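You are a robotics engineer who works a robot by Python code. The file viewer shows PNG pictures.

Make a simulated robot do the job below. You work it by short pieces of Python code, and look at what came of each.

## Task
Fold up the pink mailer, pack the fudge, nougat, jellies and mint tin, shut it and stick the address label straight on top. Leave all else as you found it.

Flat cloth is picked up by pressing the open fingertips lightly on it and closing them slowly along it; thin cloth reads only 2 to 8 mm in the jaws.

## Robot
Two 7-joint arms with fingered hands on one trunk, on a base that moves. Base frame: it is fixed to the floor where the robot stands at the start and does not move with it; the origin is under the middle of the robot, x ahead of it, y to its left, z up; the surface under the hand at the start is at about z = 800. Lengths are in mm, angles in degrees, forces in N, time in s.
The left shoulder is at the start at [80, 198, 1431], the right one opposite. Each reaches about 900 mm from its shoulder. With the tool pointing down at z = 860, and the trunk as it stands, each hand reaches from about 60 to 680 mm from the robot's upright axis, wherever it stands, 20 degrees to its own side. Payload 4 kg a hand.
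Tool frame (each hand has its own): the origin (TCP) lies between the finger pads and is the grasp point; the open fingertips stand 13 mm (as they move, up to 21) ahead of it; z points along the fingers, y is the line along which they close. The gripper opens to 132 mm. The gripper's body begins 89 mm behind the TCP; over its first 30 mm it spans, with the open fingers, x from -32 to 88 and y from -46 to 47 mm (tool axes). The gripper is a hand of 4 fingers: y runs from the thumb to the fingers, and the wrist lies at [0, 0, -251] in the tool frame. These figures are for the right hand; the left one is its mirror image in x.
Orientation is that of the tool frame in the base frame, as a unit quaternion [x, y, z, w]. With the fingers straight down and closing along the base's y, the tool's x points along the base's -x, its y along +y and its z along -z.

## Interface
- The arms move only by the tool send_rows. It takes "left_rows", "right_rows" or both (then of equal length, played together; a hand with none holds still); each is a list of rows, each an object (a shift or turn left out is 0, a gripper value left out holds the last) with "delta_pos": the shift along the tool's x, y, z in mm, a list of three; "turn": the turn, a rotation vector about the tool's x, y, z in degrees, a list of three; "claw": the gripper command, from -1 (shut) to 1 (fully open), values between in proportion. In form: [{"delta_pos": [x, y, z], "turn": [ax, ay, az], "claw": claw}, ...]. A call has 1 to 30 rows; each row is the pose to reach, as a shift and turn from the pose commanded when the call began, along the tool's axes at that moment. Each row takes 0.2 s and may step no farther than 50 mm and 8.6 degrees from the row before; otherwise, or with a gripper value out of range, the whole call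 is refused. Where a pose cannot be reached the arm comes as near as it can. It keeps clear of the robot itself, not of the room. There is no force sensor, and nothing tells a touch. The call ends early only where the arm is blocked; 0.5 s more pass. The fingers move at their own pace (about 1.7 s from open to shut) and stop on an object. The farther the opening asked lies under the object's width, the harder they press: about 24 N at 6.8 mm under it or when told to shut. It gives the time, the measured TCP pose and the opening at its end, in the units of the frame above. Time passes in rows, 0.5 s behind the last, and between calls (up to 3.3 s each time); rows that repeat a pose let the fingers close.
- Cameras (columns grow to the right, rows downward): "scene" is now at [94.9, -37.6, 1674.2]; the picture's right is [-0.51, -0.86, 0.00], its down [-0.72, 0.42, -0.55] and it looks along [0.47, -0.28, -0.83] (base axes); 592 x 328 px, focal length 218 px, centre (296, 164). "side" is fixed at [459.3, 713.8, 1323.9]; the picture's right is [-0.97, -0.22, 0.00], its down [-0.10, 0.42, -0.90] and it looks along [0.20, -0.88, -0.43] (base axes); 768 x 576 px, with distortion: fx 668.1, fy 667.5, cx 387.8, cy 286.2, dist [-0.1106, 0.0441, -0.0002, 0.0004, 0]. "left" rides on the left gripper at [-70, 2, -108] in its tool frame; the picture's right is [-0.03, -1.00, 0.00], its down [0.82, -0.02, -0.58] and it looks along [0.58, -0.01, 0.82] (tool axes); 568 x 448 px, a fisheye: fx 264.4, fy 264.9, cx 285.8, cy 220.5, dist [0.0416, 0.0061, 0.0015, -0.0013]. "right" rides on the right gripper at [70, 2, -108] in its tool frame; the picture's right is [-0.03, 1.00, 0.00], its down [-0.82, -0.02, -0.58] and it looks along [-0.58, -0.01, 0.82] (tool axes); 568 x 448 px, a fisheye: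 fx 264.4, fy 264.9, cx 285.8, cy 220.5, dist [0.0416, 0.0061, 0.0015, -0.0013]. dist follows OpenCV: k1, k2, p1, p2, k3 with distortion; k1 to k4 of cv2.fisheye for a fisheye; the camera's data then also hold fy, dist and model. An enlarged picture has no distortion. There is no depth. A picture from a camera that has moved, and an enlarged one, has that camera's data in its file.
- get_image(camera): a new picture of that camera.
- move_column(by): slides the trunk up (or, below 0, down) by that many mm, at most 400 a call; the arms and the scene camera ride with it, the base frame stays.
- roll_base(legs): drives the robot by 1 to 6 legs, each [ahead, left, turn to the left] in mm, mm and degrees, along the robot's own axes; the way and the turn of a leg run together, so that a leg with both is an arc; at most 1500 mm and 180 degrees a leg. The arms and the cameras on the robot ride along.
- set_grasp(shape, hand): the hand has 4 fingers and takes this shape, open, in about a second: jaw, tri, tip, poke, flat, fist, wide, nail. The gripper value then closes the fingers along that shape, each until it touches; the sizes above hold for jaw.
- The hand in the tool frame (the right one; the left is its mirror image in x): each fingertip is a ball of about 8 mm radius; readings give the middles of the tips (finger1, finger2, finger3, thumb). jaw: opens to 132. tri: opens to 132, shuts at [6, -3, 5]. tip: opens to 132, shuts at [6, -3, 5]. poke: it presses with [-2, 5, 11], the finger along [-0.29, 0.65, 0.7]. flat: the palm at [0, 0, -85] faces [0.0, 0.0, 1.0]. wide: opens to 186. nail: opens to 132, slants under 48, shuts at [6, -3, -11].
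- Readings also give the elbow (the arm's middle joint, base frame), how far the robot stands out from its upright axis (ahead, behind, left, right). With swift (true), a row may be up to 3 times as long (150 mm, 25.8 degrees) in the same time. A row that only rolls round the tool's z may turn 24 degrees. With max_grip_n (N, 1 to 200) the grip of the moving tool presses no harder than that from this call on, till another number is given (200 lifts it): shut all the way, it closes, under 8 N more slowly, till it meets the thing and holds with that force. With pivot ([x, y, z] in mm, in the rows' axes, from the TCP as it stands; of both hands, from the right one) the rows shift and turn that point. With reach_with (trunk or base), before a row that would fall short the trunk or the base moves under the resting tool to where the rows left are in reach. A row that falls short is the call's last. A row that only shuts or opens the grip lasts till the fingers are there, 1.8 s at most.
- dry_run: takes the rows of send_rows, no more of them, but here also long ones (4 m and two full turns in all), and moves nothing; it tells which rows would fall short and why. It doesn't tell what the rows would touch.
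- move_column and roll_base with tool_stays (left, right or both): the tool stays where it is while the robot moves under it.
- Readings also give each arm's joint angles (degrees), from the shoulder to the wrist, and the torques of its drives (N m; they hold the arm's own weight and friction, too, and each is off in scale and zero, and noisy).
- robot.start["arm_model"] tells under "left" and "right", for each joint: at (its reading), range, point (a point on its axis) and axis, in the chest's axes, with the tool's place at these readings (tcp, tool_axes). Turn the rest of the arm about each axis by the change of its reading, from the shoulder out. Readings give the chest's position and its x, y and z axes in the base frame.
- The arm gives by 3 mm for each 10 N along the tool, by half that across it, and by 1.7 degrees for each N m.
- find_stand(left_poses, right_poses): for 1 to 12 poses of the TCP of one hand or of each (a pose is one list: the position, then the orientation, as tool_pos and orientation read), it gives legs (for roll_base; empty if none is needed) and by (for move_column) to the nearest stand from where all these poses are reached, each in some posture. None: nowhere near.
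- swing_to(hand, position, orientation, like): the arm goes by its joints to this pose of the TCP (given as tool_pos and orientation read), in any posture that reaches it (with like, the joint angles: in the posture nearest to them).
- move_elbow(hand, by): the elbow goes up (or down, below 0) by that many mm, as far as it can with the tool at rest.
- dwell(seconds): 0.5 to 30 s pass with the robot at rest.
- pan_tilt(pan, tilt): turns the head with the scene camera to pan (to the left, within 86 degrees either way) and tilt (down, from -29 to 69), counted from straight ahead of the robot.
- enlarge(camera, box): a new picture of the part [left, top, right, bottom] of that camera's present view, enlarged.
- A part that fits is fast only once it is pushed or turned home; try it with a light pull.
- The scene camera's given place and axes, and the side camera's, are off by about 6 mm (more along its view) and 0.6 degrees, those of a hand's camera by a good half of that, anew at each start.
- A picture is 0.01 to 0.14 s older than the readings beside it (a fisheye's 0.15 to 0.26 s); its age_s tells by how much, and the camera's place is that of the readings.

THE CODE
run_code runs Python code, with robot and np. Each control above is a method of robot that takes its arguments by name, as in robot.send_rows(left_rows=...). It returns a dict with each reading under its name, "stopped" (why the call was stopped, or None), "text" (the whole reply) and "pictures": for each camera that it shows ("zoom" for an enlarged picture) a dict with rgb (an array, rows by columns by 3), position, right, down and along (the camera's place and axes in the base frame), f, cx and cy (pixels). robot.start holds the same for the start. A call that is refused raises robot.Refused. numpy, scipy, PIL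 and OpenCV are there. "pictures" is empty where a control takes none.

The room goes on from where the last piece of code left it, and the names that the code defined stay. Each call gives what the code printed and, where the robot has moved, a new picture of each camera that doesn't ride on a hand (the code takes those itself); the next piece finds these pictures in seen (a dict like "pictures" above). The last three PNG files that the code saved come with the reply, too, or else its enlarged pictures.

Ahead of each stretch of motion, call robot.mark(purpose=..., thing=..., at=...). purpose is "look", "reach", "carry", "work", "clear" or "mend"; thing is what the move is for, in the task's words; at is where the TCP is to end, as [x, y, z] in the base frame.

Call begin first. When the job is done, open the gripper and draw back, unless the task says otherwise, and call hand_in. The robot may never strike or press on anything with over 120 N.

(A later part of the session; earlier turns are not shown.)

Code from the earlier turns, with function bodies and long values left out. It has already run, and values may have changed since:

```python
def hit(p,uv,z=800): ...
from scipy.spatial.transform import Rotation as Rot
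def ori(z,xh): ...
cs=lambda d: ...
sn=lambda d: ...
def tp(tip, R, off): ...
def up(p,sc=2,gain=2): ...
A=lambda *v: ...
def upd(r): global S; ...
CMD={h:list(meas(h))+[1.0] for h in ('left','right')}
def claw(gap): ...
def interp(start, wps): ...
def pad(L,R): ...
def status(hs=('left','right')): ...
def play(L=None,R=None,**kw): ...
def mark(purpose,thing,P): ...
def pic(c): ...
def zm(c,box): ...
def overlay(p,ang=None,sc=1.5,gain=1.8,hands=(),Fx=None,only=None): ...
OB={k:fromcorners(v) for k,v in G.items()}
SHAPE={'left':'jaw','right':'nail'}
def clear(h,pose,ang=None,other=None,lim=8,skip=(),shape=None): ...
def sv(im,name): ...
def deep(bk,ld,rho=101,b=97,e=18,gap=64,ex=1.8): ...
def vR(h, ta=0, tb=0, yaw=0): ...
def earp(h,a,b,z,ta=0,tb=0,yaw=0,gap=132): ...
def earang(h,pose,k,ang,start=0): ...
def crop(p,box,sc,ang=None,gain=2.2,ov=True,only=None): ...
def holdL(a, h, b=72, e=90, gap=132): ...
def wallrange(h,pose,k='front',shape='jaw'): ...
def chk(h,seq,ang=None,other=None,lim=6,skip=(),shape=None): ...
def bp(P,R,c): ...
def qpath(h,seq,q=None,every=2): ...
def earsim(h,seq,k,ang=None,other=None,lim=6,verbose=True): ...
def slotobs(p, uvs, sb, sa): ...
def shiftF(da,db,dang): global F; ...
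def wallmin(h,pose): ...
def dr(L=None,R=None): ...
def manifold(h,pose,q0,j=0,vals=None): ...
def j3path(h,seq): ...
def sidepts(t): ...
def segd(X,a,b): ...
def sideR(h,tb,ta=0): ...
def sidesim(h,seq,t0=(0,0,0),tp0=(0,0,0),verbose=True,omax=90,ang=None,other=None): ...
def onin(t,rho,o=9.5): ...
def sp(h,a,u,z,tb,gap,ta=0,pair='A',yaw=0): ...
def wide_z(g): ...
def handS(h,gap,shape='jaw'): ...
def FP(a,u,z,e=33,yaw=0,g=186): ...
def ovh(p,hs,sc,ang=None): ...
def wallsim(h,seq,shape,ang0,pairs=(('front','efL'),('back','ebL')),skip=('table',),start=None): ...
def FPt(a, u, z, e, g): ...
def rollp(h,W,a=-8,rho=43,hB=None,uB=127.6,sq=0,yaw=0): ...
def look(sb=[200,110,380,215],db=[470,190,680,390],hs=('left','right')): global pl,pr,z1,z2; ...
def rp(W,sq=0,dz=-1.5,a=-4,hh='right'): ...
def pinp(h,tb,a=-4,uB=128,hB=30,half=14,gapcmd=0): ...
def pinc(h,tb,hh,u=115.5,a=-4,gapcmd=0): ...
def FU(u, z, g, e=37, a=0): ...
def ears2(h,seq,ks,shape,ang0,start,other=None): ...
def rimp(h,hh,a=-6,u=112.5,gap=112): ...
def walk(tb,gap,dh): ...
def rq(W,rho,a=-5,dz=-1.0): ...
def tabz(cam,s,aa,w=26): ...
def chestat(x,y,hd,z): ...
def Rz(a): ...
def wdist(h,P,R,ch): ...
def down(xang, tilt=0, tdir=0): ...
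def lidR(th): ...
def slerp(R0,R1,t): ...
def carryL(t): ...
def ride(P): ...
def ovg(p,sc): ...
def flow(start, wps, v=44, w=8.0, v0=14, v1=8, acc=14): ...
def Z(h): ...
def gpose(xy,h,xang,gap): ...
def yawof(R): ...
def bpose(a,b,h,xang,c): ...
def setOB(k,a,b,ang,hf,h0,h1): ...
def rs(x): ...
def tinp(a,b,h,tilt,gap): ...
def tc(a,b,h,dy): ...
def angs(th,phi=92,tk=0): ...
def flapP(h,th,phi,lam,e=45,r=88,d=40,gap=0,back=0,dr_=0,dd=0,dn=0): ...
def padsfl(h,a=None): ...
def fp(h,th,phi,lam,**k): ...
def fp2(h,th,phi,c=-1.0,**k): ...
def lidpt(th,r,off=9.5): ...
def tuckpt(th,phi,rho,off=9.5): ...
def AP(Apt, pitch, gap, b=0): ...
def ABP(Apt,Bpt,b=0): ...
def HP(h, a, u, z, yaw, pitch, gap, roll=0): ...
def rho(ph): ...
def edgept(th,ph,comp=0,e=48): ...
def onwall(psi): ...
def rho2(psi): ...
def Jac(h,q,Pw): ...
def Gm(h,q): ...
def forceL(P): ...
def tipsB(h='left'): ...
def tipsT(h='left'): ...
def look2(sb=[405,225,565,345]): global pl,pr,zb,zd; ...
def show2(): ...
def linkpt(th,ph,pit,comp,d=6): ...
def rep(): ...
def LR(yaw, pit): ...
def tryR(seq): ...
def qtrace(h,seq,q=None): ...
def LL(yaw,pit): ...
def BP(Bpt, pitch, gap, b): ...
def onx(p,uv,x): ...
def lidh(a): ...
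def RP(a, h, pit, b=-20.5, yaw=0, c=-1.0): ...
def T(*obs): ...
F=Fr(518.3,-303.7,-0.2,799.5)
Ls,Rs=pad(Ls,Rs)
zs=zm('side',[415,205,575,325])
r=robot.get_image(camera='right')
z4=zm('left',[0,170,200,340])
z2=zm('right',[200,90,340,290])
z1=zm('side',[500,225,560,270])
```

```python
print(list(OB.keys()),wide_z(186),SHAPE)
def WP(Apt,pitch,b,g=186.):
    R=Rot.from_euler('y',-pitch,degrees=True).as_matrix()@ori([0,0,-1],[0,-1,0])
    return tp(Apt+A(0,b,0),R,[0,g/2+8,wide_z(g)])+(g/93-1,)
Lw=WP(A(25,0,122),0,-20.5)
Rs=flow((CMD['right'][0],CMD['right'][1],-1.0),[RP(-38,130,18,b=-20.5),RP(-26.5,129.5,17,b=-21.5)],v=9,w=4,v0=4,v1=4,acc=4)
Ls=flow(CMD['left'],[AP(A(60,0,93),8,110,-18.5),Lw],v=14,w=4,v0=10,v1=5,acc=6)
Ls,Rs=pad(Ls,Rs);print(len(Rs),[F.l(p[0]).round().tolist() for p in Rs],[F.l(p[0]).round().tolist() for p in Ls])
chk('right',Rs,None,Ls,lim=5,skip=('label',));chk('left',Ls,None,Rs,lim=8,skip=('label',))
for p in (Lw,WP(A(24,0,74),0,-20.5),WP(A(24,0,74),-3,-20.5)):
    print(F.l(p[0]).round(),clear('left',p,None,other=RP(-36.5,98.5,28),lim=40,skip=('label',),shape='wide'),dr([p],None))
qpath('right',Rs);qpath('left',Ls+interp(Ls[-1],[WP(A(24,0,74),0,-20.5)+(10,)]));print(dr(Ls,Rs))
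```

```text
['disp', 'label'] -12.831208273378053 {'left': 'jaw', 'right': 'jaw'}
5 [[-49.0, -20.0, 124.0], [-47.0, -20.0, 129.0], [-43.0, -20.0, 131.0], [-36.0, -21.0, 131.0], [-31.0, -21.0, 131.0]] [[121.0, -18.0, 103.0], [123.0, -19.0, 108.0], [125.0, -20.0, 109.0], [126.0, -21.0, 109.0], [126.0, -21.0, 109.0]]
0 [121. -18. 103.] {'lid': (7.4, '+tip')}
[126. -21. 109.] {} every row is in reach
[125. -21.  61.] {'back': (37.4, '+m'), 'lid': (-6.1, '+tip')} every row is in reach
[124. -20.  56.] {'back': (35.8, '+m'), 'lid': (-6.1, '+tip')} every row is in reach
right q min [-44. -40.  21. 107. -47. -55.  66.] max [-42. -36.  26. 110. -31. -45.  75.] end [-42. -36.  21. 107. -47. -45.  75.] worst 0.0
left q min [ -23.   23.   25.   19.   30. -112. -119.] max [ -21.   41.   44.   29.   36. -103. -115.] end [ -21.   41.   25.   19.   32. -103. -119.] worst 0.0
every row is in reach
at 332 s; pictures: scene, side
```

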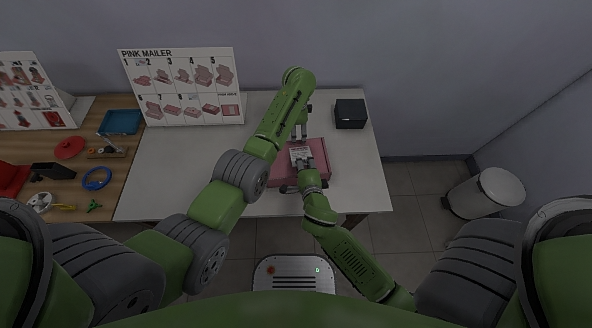

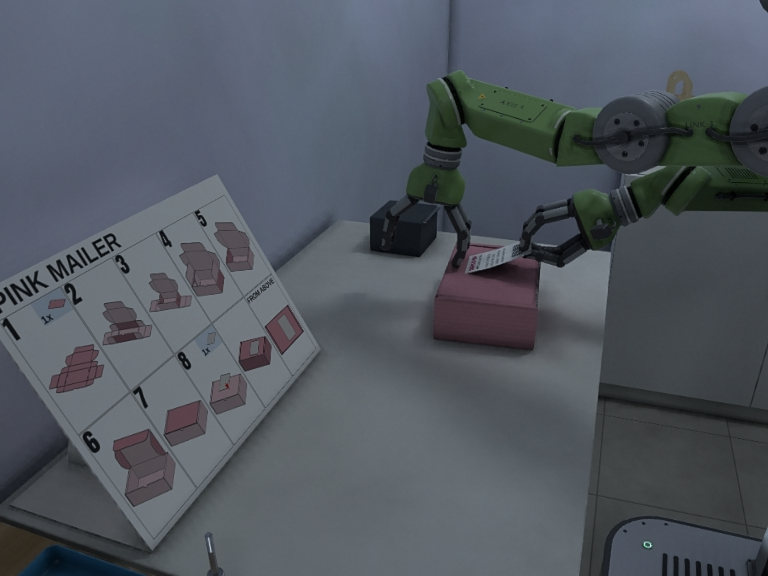

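```python
Lw=WP(A(25,0,127),0,-20.5)
Ls=flow(CMD['left'],[AP(A(60,0,95),8,110,-18.5),Lw],v=14,w=4,v0=10,v1=5,acc=6);Ls,Rs=pad(Ls,Rs)
mark('mend','address label',Rs[-1][0])
play(Ls,Rs)
upd(robot.set_grasp(shape='wide',hand='left'));SHAPE['left']='wide';CMD['left'][2]=1.0
status()
zs=zm('side',[415,205,575,325]);zc=zm('scene',[250,120,350,195]);pl=pic('left');pr=pic('right')
sv(overlay(zs,sc=1.5,gain=1.5,only=['lid']),'a.png');sv(overlay(zc,sc=1.9,gain=1.3,only=['lid']),'b.png')
sv(np.hstack([overlay(pl,sc=1.5,gain=1.5,only=['lid']),overlay(pr,sc=1.5,gain=1.5,only=['lid'])]),'c.png')
```

```text
NOTE ["left joints allow a turn about the tool's z of: [60.0, -290.0]", "right joints allow a turn about the tool's z of: [90.0, -270.0]"]
left tcp [125.5 -21.3 113.5] err [-0.5 -0.8 -0.7] rot err [-0.2 -0.  -0.1] gap 185.1 q [-21.3, 37.1, 36.5, 18.6, 36.9, -112.5, -114.5]
    tips [[24.2, -3.1, 125.4], [23.5, -39.4, 125.5], [225.7, -40.0, 125.8], [226.3, -2.3, 127.9]] 
    tool [[-17.9, 101.3, -12.0], [18.4, 101.9, -11.9], [18.6, -100.3, -12.2], [-19.1, -100.8, -14.5]] tq [-0.06, 18.24, 17.74, 5.41, 0.1, -0.01, 0.0]
right tcp [-31.7 -21.5 128.9] err [-0.9 -0.  -1.9] rot err [ 0.1  0.  -0. ] gap 5.3 q [-42.3, -36.1, 20.7, 107.4, -47.7, -45.6, 76.4]
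    tips [[-28.2, -3.4, 130.8], [-28.3, -39.1, 131.0], [-30.8, -39.2, 121.1], [-30.8, -3.8, 120.8]] 
    tool [[18.1, 2.8, 2.8], [-17.6, 3.0, 2.7], [-17.7, -7.2, 3.2], [17.7, -7.5, 3.2]] tq [0.37, 1.75, 5.41, 4.99, -0.68, 0.22, 0.03]
clock 334.0 chest [33.1, -229.2, 1336.3]
at 334 s; pictures: scene, side, a.png, b.png, c.png
```

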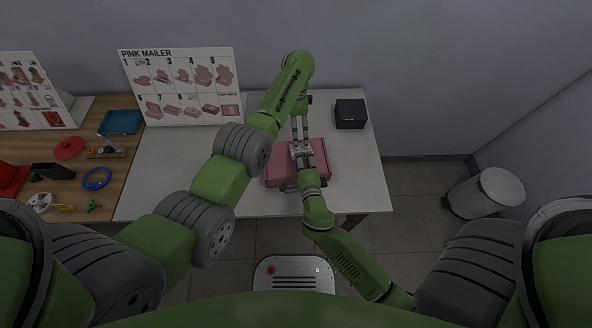

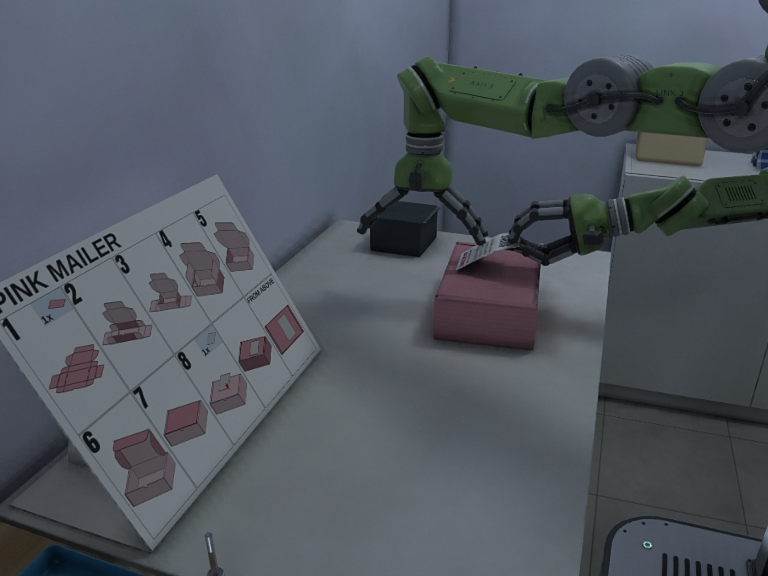

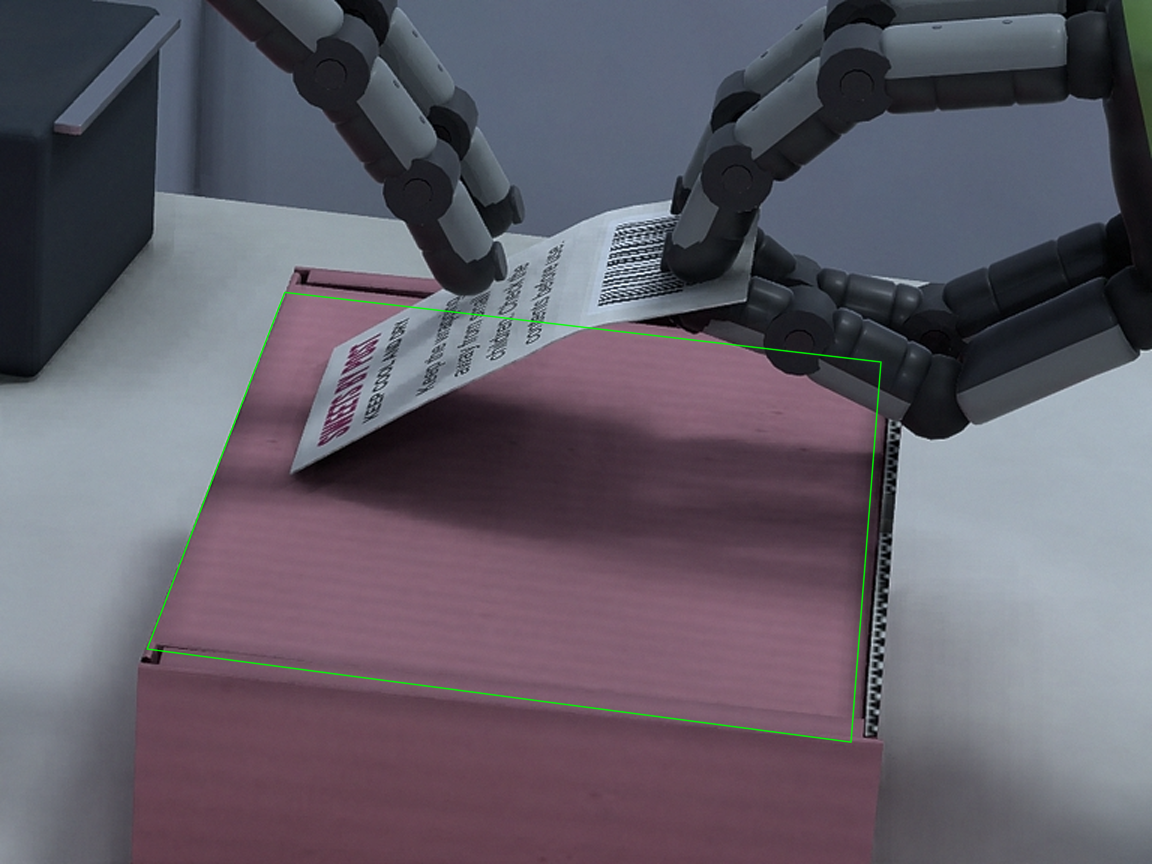

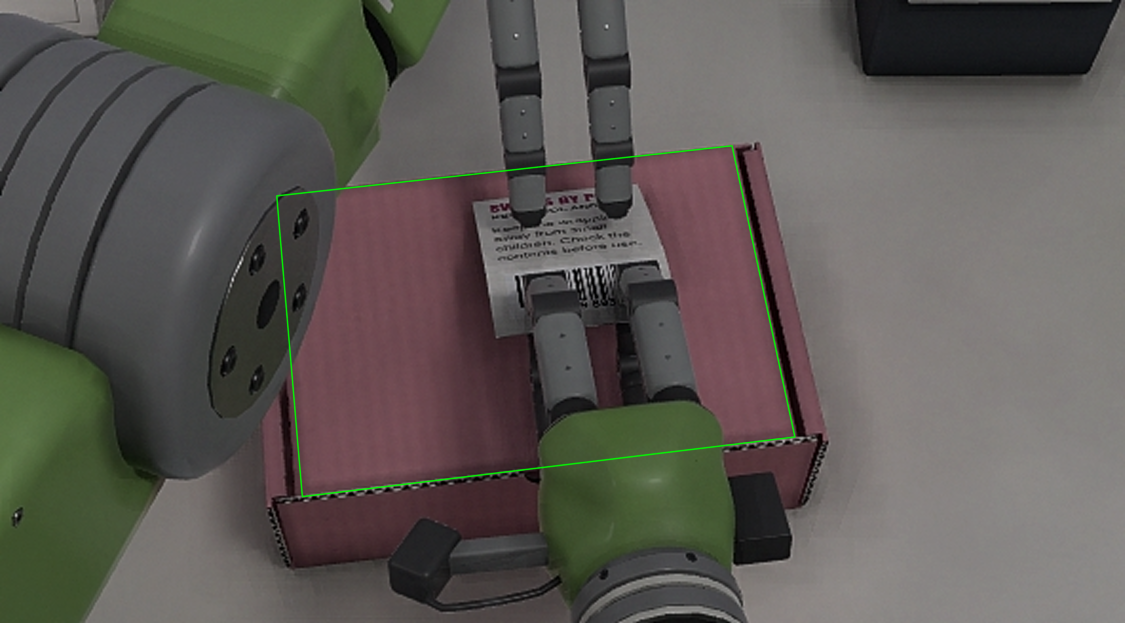

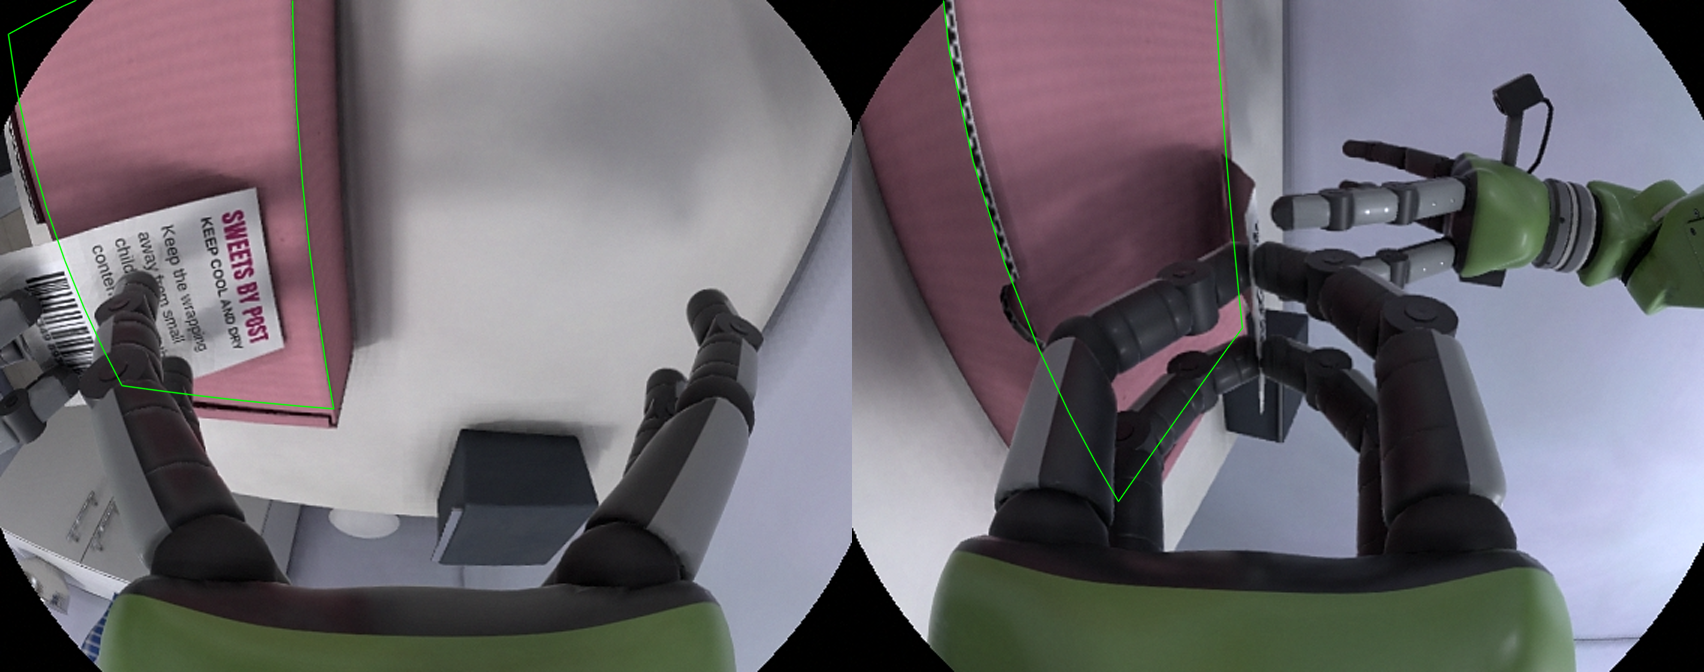

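```python
print('far-left',T((zs,(290,473),1.5),(zc,(473,201),1.9),(pl,(255,188),1.5)))
print('far-right',T((zs,(334,348),1.5),(zc,(639,185),1.9),(pl,(284,347),1.5)))
print('near-left',T((zs,(746,301),1.5),(zc,(497,337),1.9)))
for nm,p,uv,s in (('scene FL',zc,(473,201),1.9),('scene FR',zc,(639,185),1.9),('left FL',pl,(255,188),1.5),('left FR',pl,(284,347),1.5),('side FL',zs,(290,473),1.5),('side FR',zs,(334,348),1.5)):
    print(nm,F.l(hit(p,(np.array(uv)+.5)/s-.5,F.w(A(0,0,77.5))[2])).round(1))
forceL(F.w(A(24,-20.5,118)))
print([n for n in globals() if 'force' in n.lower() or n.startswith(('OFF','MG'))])
```

```text
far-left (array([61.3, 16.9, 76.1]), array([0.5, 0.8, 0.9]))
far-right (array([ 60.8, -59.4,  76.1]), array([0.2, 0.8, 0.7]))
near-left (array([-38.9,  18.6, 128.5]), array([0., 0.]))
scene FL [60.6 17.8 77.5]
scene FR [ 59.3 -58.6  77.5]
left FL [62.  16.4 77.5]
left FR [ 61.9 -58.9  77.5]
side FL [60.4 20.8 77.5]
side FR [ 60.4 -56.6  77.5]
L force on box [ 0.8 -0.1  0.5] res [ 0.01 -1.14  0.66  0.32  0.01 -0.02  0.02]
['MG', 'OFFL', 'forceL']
at 334 s; pictures: none, as the robot has not moved
```

```python
Rs=flow(CMD['right'],[RP(-27.5,126,17.3,b=-22),RP(-33.5,113,22,b=-22.5),RP(-37.3,101,28,b=-23)],v=9,w=3,v0=5,v1=4,acc=4)
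Ls=flow(CMD['left'],[WP(A(25,0,92),0,-20)],v=8,w=3,v0=3,v1=6,acc=3)
Ls,Rs=pad(Ls,Rs);print(len(Ls))
Ls+=interp(Ls[-1],[WP(A(24.5,0,85),0,-20)+(7,),WP(A(24.5,0,80),0,-20)+(5,),WP(A(24.5,0,73),0,-20)+(3.6,)])
Ls,Rs=pad(Ls,Rs)
chk('right',Rs,None,Ls,lim=5,skip=('label',));print(dr(Ls,Rs))
mark('carry','address label',Rs[-1][0])
play(Ls,Rs);status();forceL(F.w(A(24,-20.5,73)))
def views():
    global zs,zc,pl,pr
    zs=zm('side',[415,205,575,325]);zc=zm('scene',[250,120,350,195]);pl=pic('left');pr=pic('right')
    sv(overlay(zs,sc=1.5,gain=1.5,only=['lid']),'a.png');sv(overlay(zc,sc=1.9,gain=1.3,only=['lid']),'b.png')
    sv(np.hstack([overlay(pl,sc=1.5,gain=1.5,only=['lid']),overlay(pr,sc=1.5,gain=1.5,only=['lid'])]),'c.png')
views()
```

```text
5
every row is in reach
NOTE ["left joints allow a turn about the tool's z of: [50.0, -290.0]", "right joints allow a turn about the tool's z of: [110.0, -240.0]"]
left tcp [124.9 -20.5  64. ] err [-0.6 -0.5  3.8] rot err [-0.2  1.  -0.3] gap 185.5 q [-21.0, 41.9, 25.0, 17.9, 32.9, -103.3, -119.4]
    tips [[22.0, -1.3, 78.3], [21.9, -37.9, 78.7], [227.3, -38.6, 74.8], [226.0, -1.8, 76.7]] 
    tool [[-18.6, 103.2, -12.6], [18.0, 103.1, -12.9], [17.7, -102.3, -12.5], [-19.1, -100.8, -14.5]] tq [0.89, 15.16, 13.89, 4.0, -0.25, 0.32, 0.05]
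right tcp [-40.3 -22.8 103.3] err [1.  0.2 0.2] rot err [ 0.5 -0.1 -0.1] gap 5.3 q [-40.5, -38.1, 26.0, 106.8, -28.4, -52.9, 63.8]
    tips [[-36.5, -4.8, 104.6], [-36.6, -40.5, 104.5], [-40.9, -40.5, 95.3], [-41.0, -5.1, 95.3]] 
    tool [[18.1, 2.8, 2.8], [-17.6, 3.0, 2.7], [-17.7, -7.2, 3.2], [17.7, -7.5, 3.2]] tq [0.56, 2.23, 5.56, 4.85, -0.55, 0.45, -0.01]
clock 336.5 chest [32.4, -229.1, 1336.4]
L force on box [ 1.7  0.3 -7.2] res [-0.51 -1.27  1.59  0.22 -0.22 -0.01 -0.07]
at 336 s; pictures: scene, side, a.png, b.png, c.png
```

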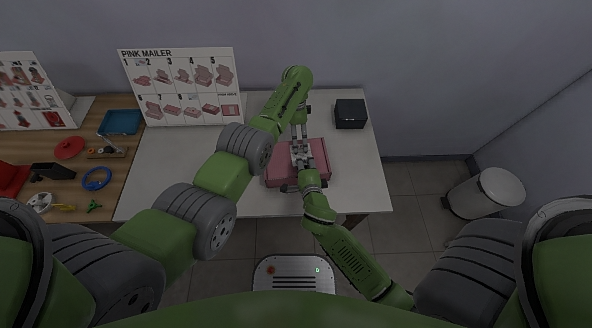

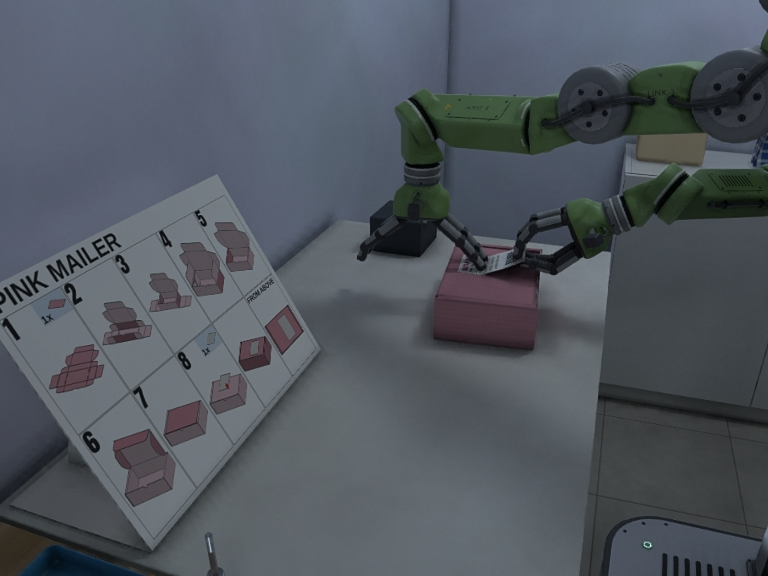

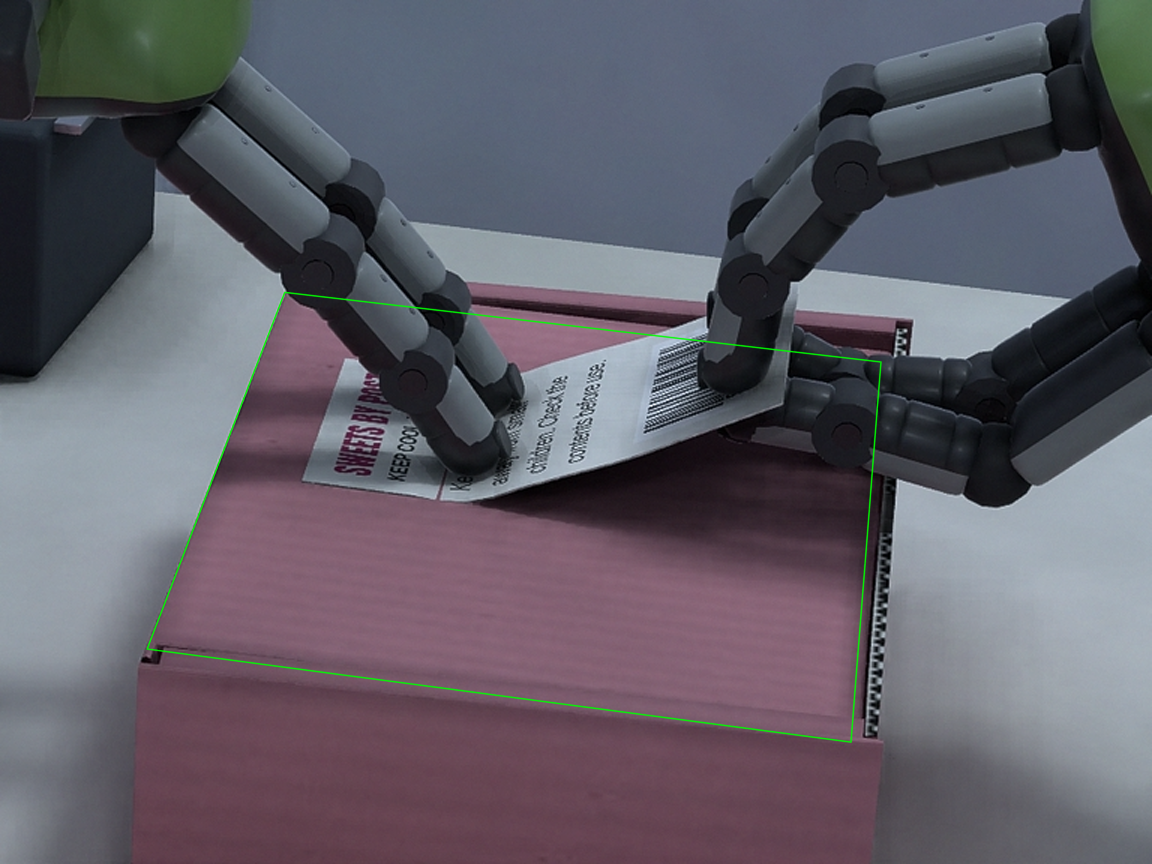

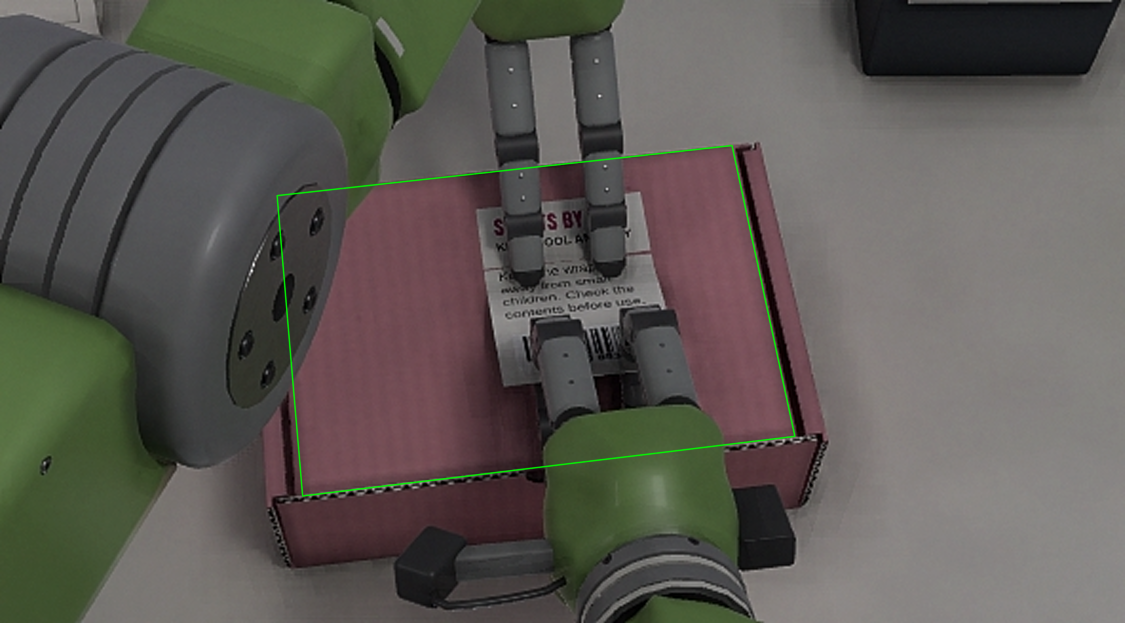

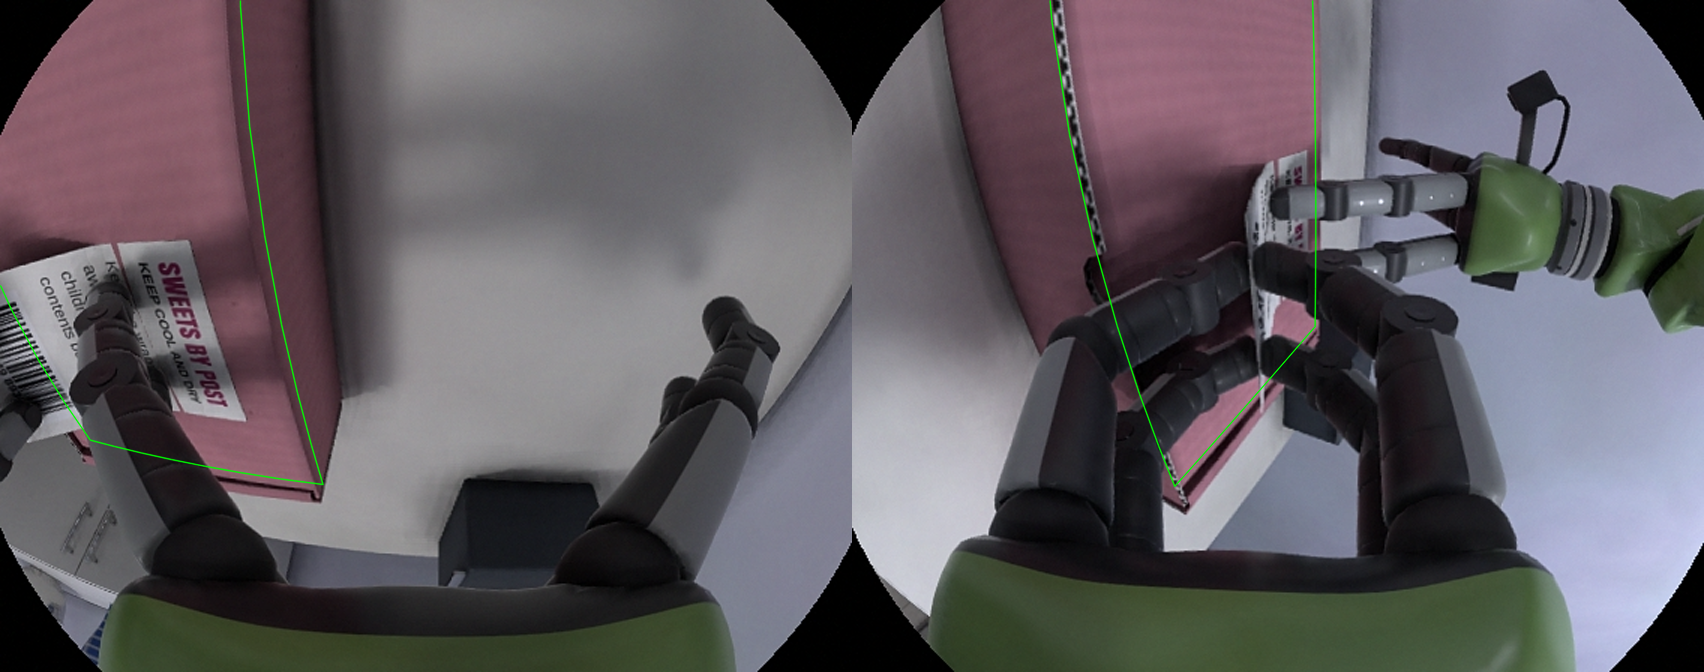

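```python
print('far-left',T((zs,(303,480),1.5),(zc,(476,209),1.9),(pl,(189,240),1.5)))
print('far-right',T((zs,(344,359),1.5),(zc,(640,192),1.9),(pl,(246,420),1.5)))
print('near-left',T((zs,(783,404),1.5),(zc,(503,386),1.9)))
P0,R0,_=CMD['right']
Ro=[(P0+R0[:,1]*d,R0,claw(g)) for d,g in ((6,11),(11.5,24),(11.5,24))]
Ls=interp(CMD['left'],[WP(A(25.5,0,64.5),0,-20)+(3,3)])
chk('right',Ro,None,Ls,lim=6,skip=('label',))
mark('clear','address label',Ro[-1][0])
play(Ls,Ro,max_grip_n=200);status();forceL(F.w(A(24,-20.5,73)))
zs=zm('side',[415,205,575,325]);z2=zm('right',[200,90,340,290]);z1=zm('side',[490,235,550,280])
sv(overlay(zs,sc=1.5,gain=1.5,only=['lid']),'a.png');sv(up(z2,1.5,2.0),'b.png');sv(up(z1,1.2,1.8),'c.png')
```

```text
far-left (array([57.4, 16.9, 75.1]), array([0.8, 0.2, 0.8]))
far-right (array([ 57. , -58.3,  74.8]), array([1.1, 0.5, 1. ]))
near-left (array([-49.1,  17.8, 104.2]), array([0., 0.]))
NOTE ["left joints allow a turn about the tool's z of: [50.0, -290.0]", "right joints allow a turn about the tool's z of: [110.0, -240.0]"]
left tcp [124.2 -20.2  60.2] err [-2.3 -0.2  8.5] rot err [-0.2  2.3 -0.1] gap 185.5 q [-20.6, 46.7, 20.0, 15.8, 33.0, -101.7, -120.6]
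    tips [[22.0, -2.2, 77.6], [21.6, -37.9, 77.4], [226.9, -38.0, 68.6], [225.5, -1.2, 70.5]] 
    tool [[-17.7, 102.8, -13.3], [18.0, 103.1, -12.9], [17.7, -102.3, -12.5], [-19.1, -100.8, -14.5]] tq [0.78, 11.21, 9.31, 2.72, -0.66, 0.79, -0.06]
right tcp [-37.2 -22.5 113.7] err [-1.3  0.5  0.4] rot err [ 0.5 -0.1 -0.1] gap 26.5 q [-39.6, -38.1, 27.2, 107.3, -26.2, -53.9, 61.5]
    tips [[-26.4, -4.8, 126.8], [-25.3, -40.8, 125.3], [-43.4, -40.6, 92.7], [-43.6, -3.5, 93.5]] 
    tool [[17.9, 16.5, 3.5], [-18.2, 16.0, 5.0], [-18.2, -21.3, 4.3], [18.9, -21.0, 3.9]] tq [0.63, 2.61, 5.78, 4.83, -0.43, 0.48, 0.04]
clock 337.6 chest [30.1, -229.1, 1337.1]
L force on box [  1.8   0.2 -16.2] res [-0.46 -1.31  2.89 -0.26 -0.24  0.01  0.05]
at 338 s; pictures: scene, side, a.png, b.png, c.png
```

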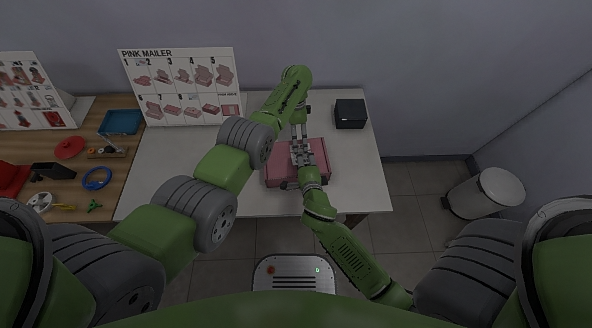

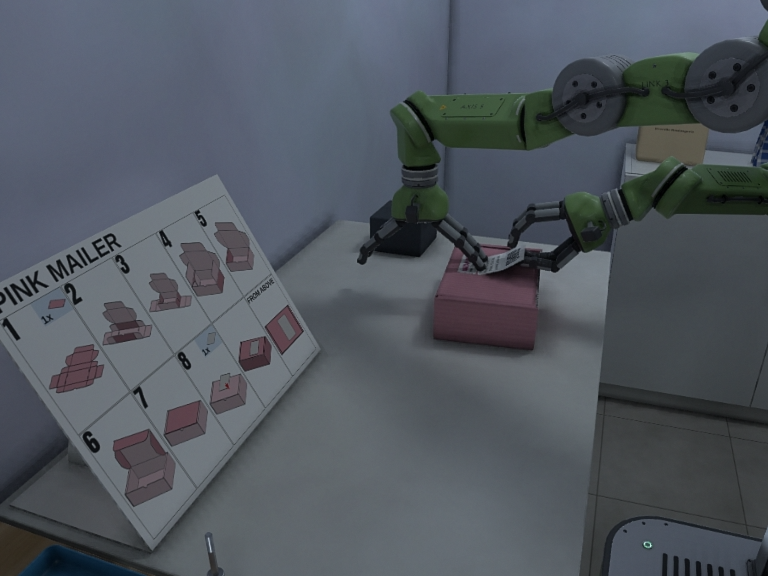

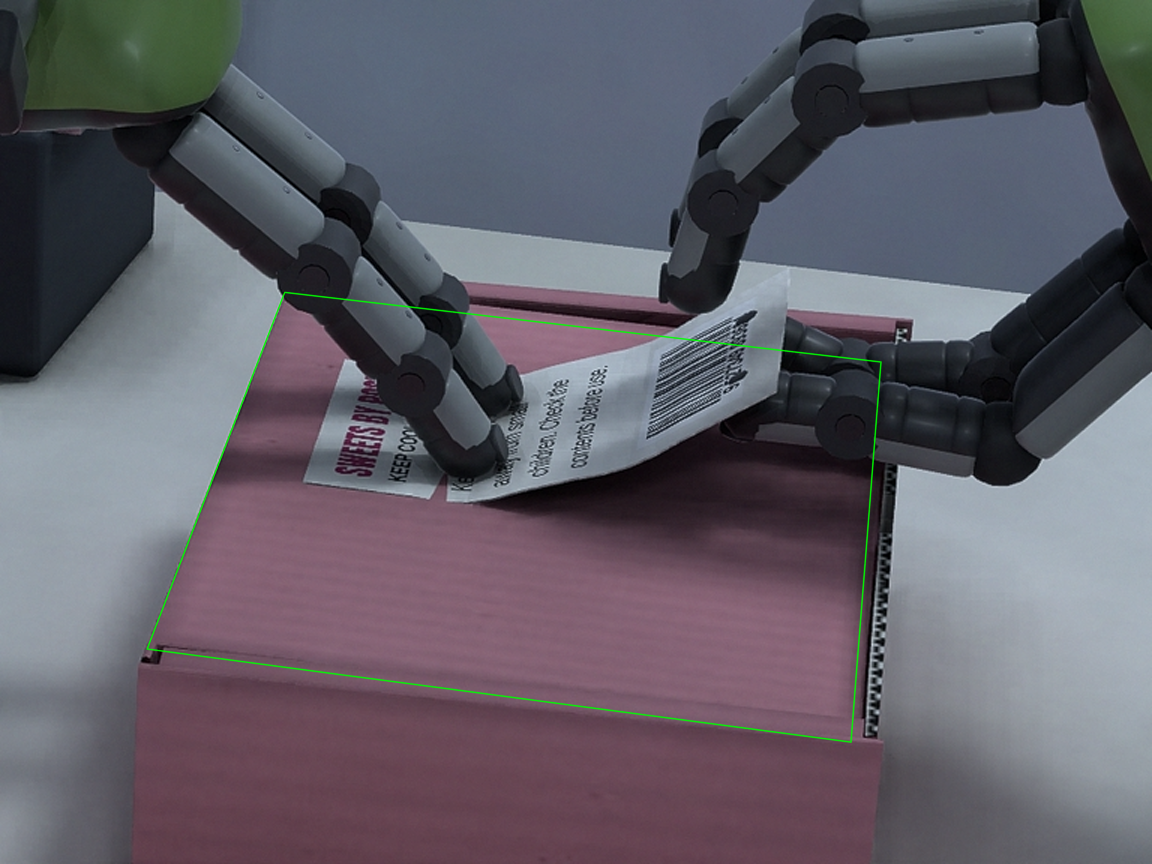

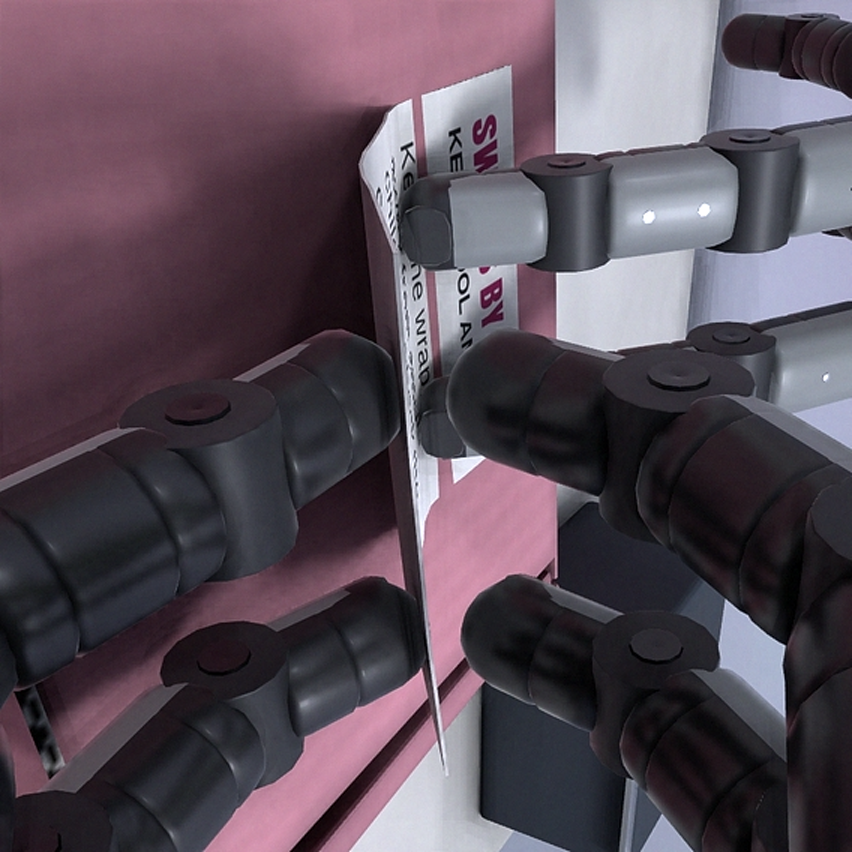

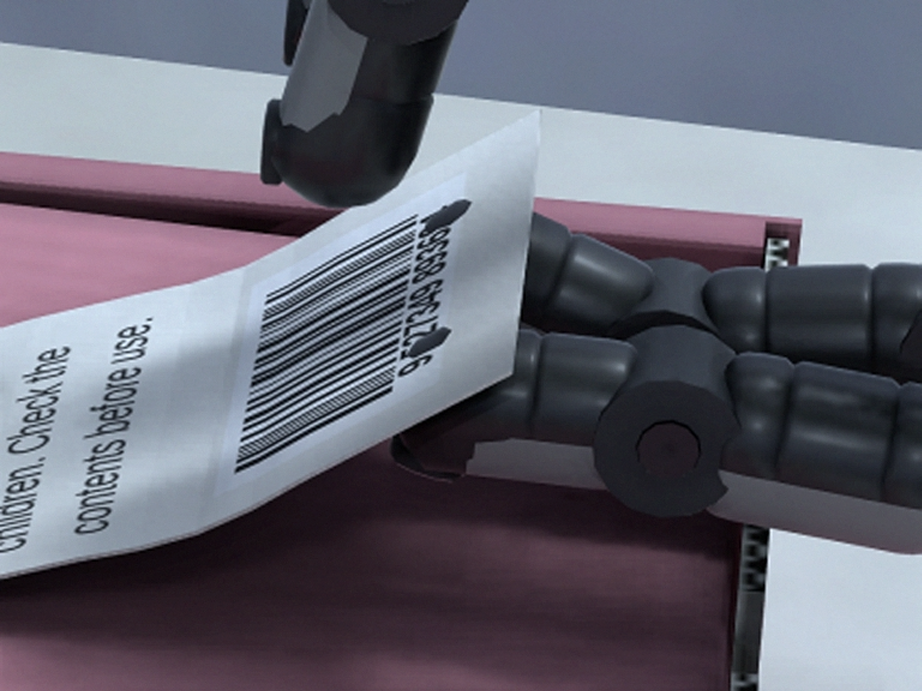

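```python
P0,R0,c0=CMD['right'];d=F.R@A(-cs(22),0,sn(22))
Rs=[(P0+d*s,R0,c0) for s in (1.5,4.5,8)]
mark('clear','address label',Rs[-1][0])
play(None,Rs);status();forceL(F.w(A(24,-20.5,73)))
zs=zm('side',[415,205,575,325]);z2=zm('right',[200,90,340,290]);z1=zm('side',[490,235,550,280])
sv(overlay(zs,sc=1.5,gain=1.5,only=['lid']),'a.png');sv(up(z2,1.5,2.0),'b.png');sv(up(z1,1.2,1.8),'c.png')
```

```text
NOTE ["right joints allow a turn about the tool's z of: [110.0, -240.0]"]
left tcp [124.5 -20.3  58.5] err [-2.  -0.3  6.8] rot err [-0.3  2.4 -0.1] gap 185.5 q [-20.7, 46.2, 20.4, 15.8, 33.2, -102.0, -120.3]
    tips [[20.9, -1.9, 76.6], [21.5, -38.1, 77.3], [227.2, -38.1, 66.8], [225.8, -1.3, 68.6]] 
    tool [[-18.0, 104.3, -13.8], [18.2, 103.6, -14.3], [17.7, -102.3, -12.5], [-19.1, -100.8, -14.5]] tq [1.5, 11.94, 10.23, 3.52, -0.83, 0.89, -0.12]
right tcp [-40.9 -23.4 113.8] err [ 2.4 -0.4 -2.5] rot err [ 0.4 -0.1  0. ] gap 14.4 q [-40.3, -39.0, 27.2, 108.2, -26.7, -54.3, 62.4]
    tips [[-38.1, -5.7, 117.2], [-39.1, -41.7, 116.1], [-42.9, -41.6, 100.5], [-44.1, -3.7, 100.8]] 
    tool [[17.8, 4.2, 1.0], [-18.2, 3.0, 0.4], [-18.2, -12.6, 4.4], [19.7, -13.1, 3.4]] tq [-0.25, -0.07, 5.76, 5.91, -0.83, 0.14, 0.1]
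clock 338.7 chest [32.9, -228.0, 1336.0]
L force on box [  3.7   0.4 -15.4] res [-0.55 -0.92  2.83 -0.4  -0.31  0.01  0.09]
at 339 s; pictures: scene, side, a.png, b.png, c.png
```

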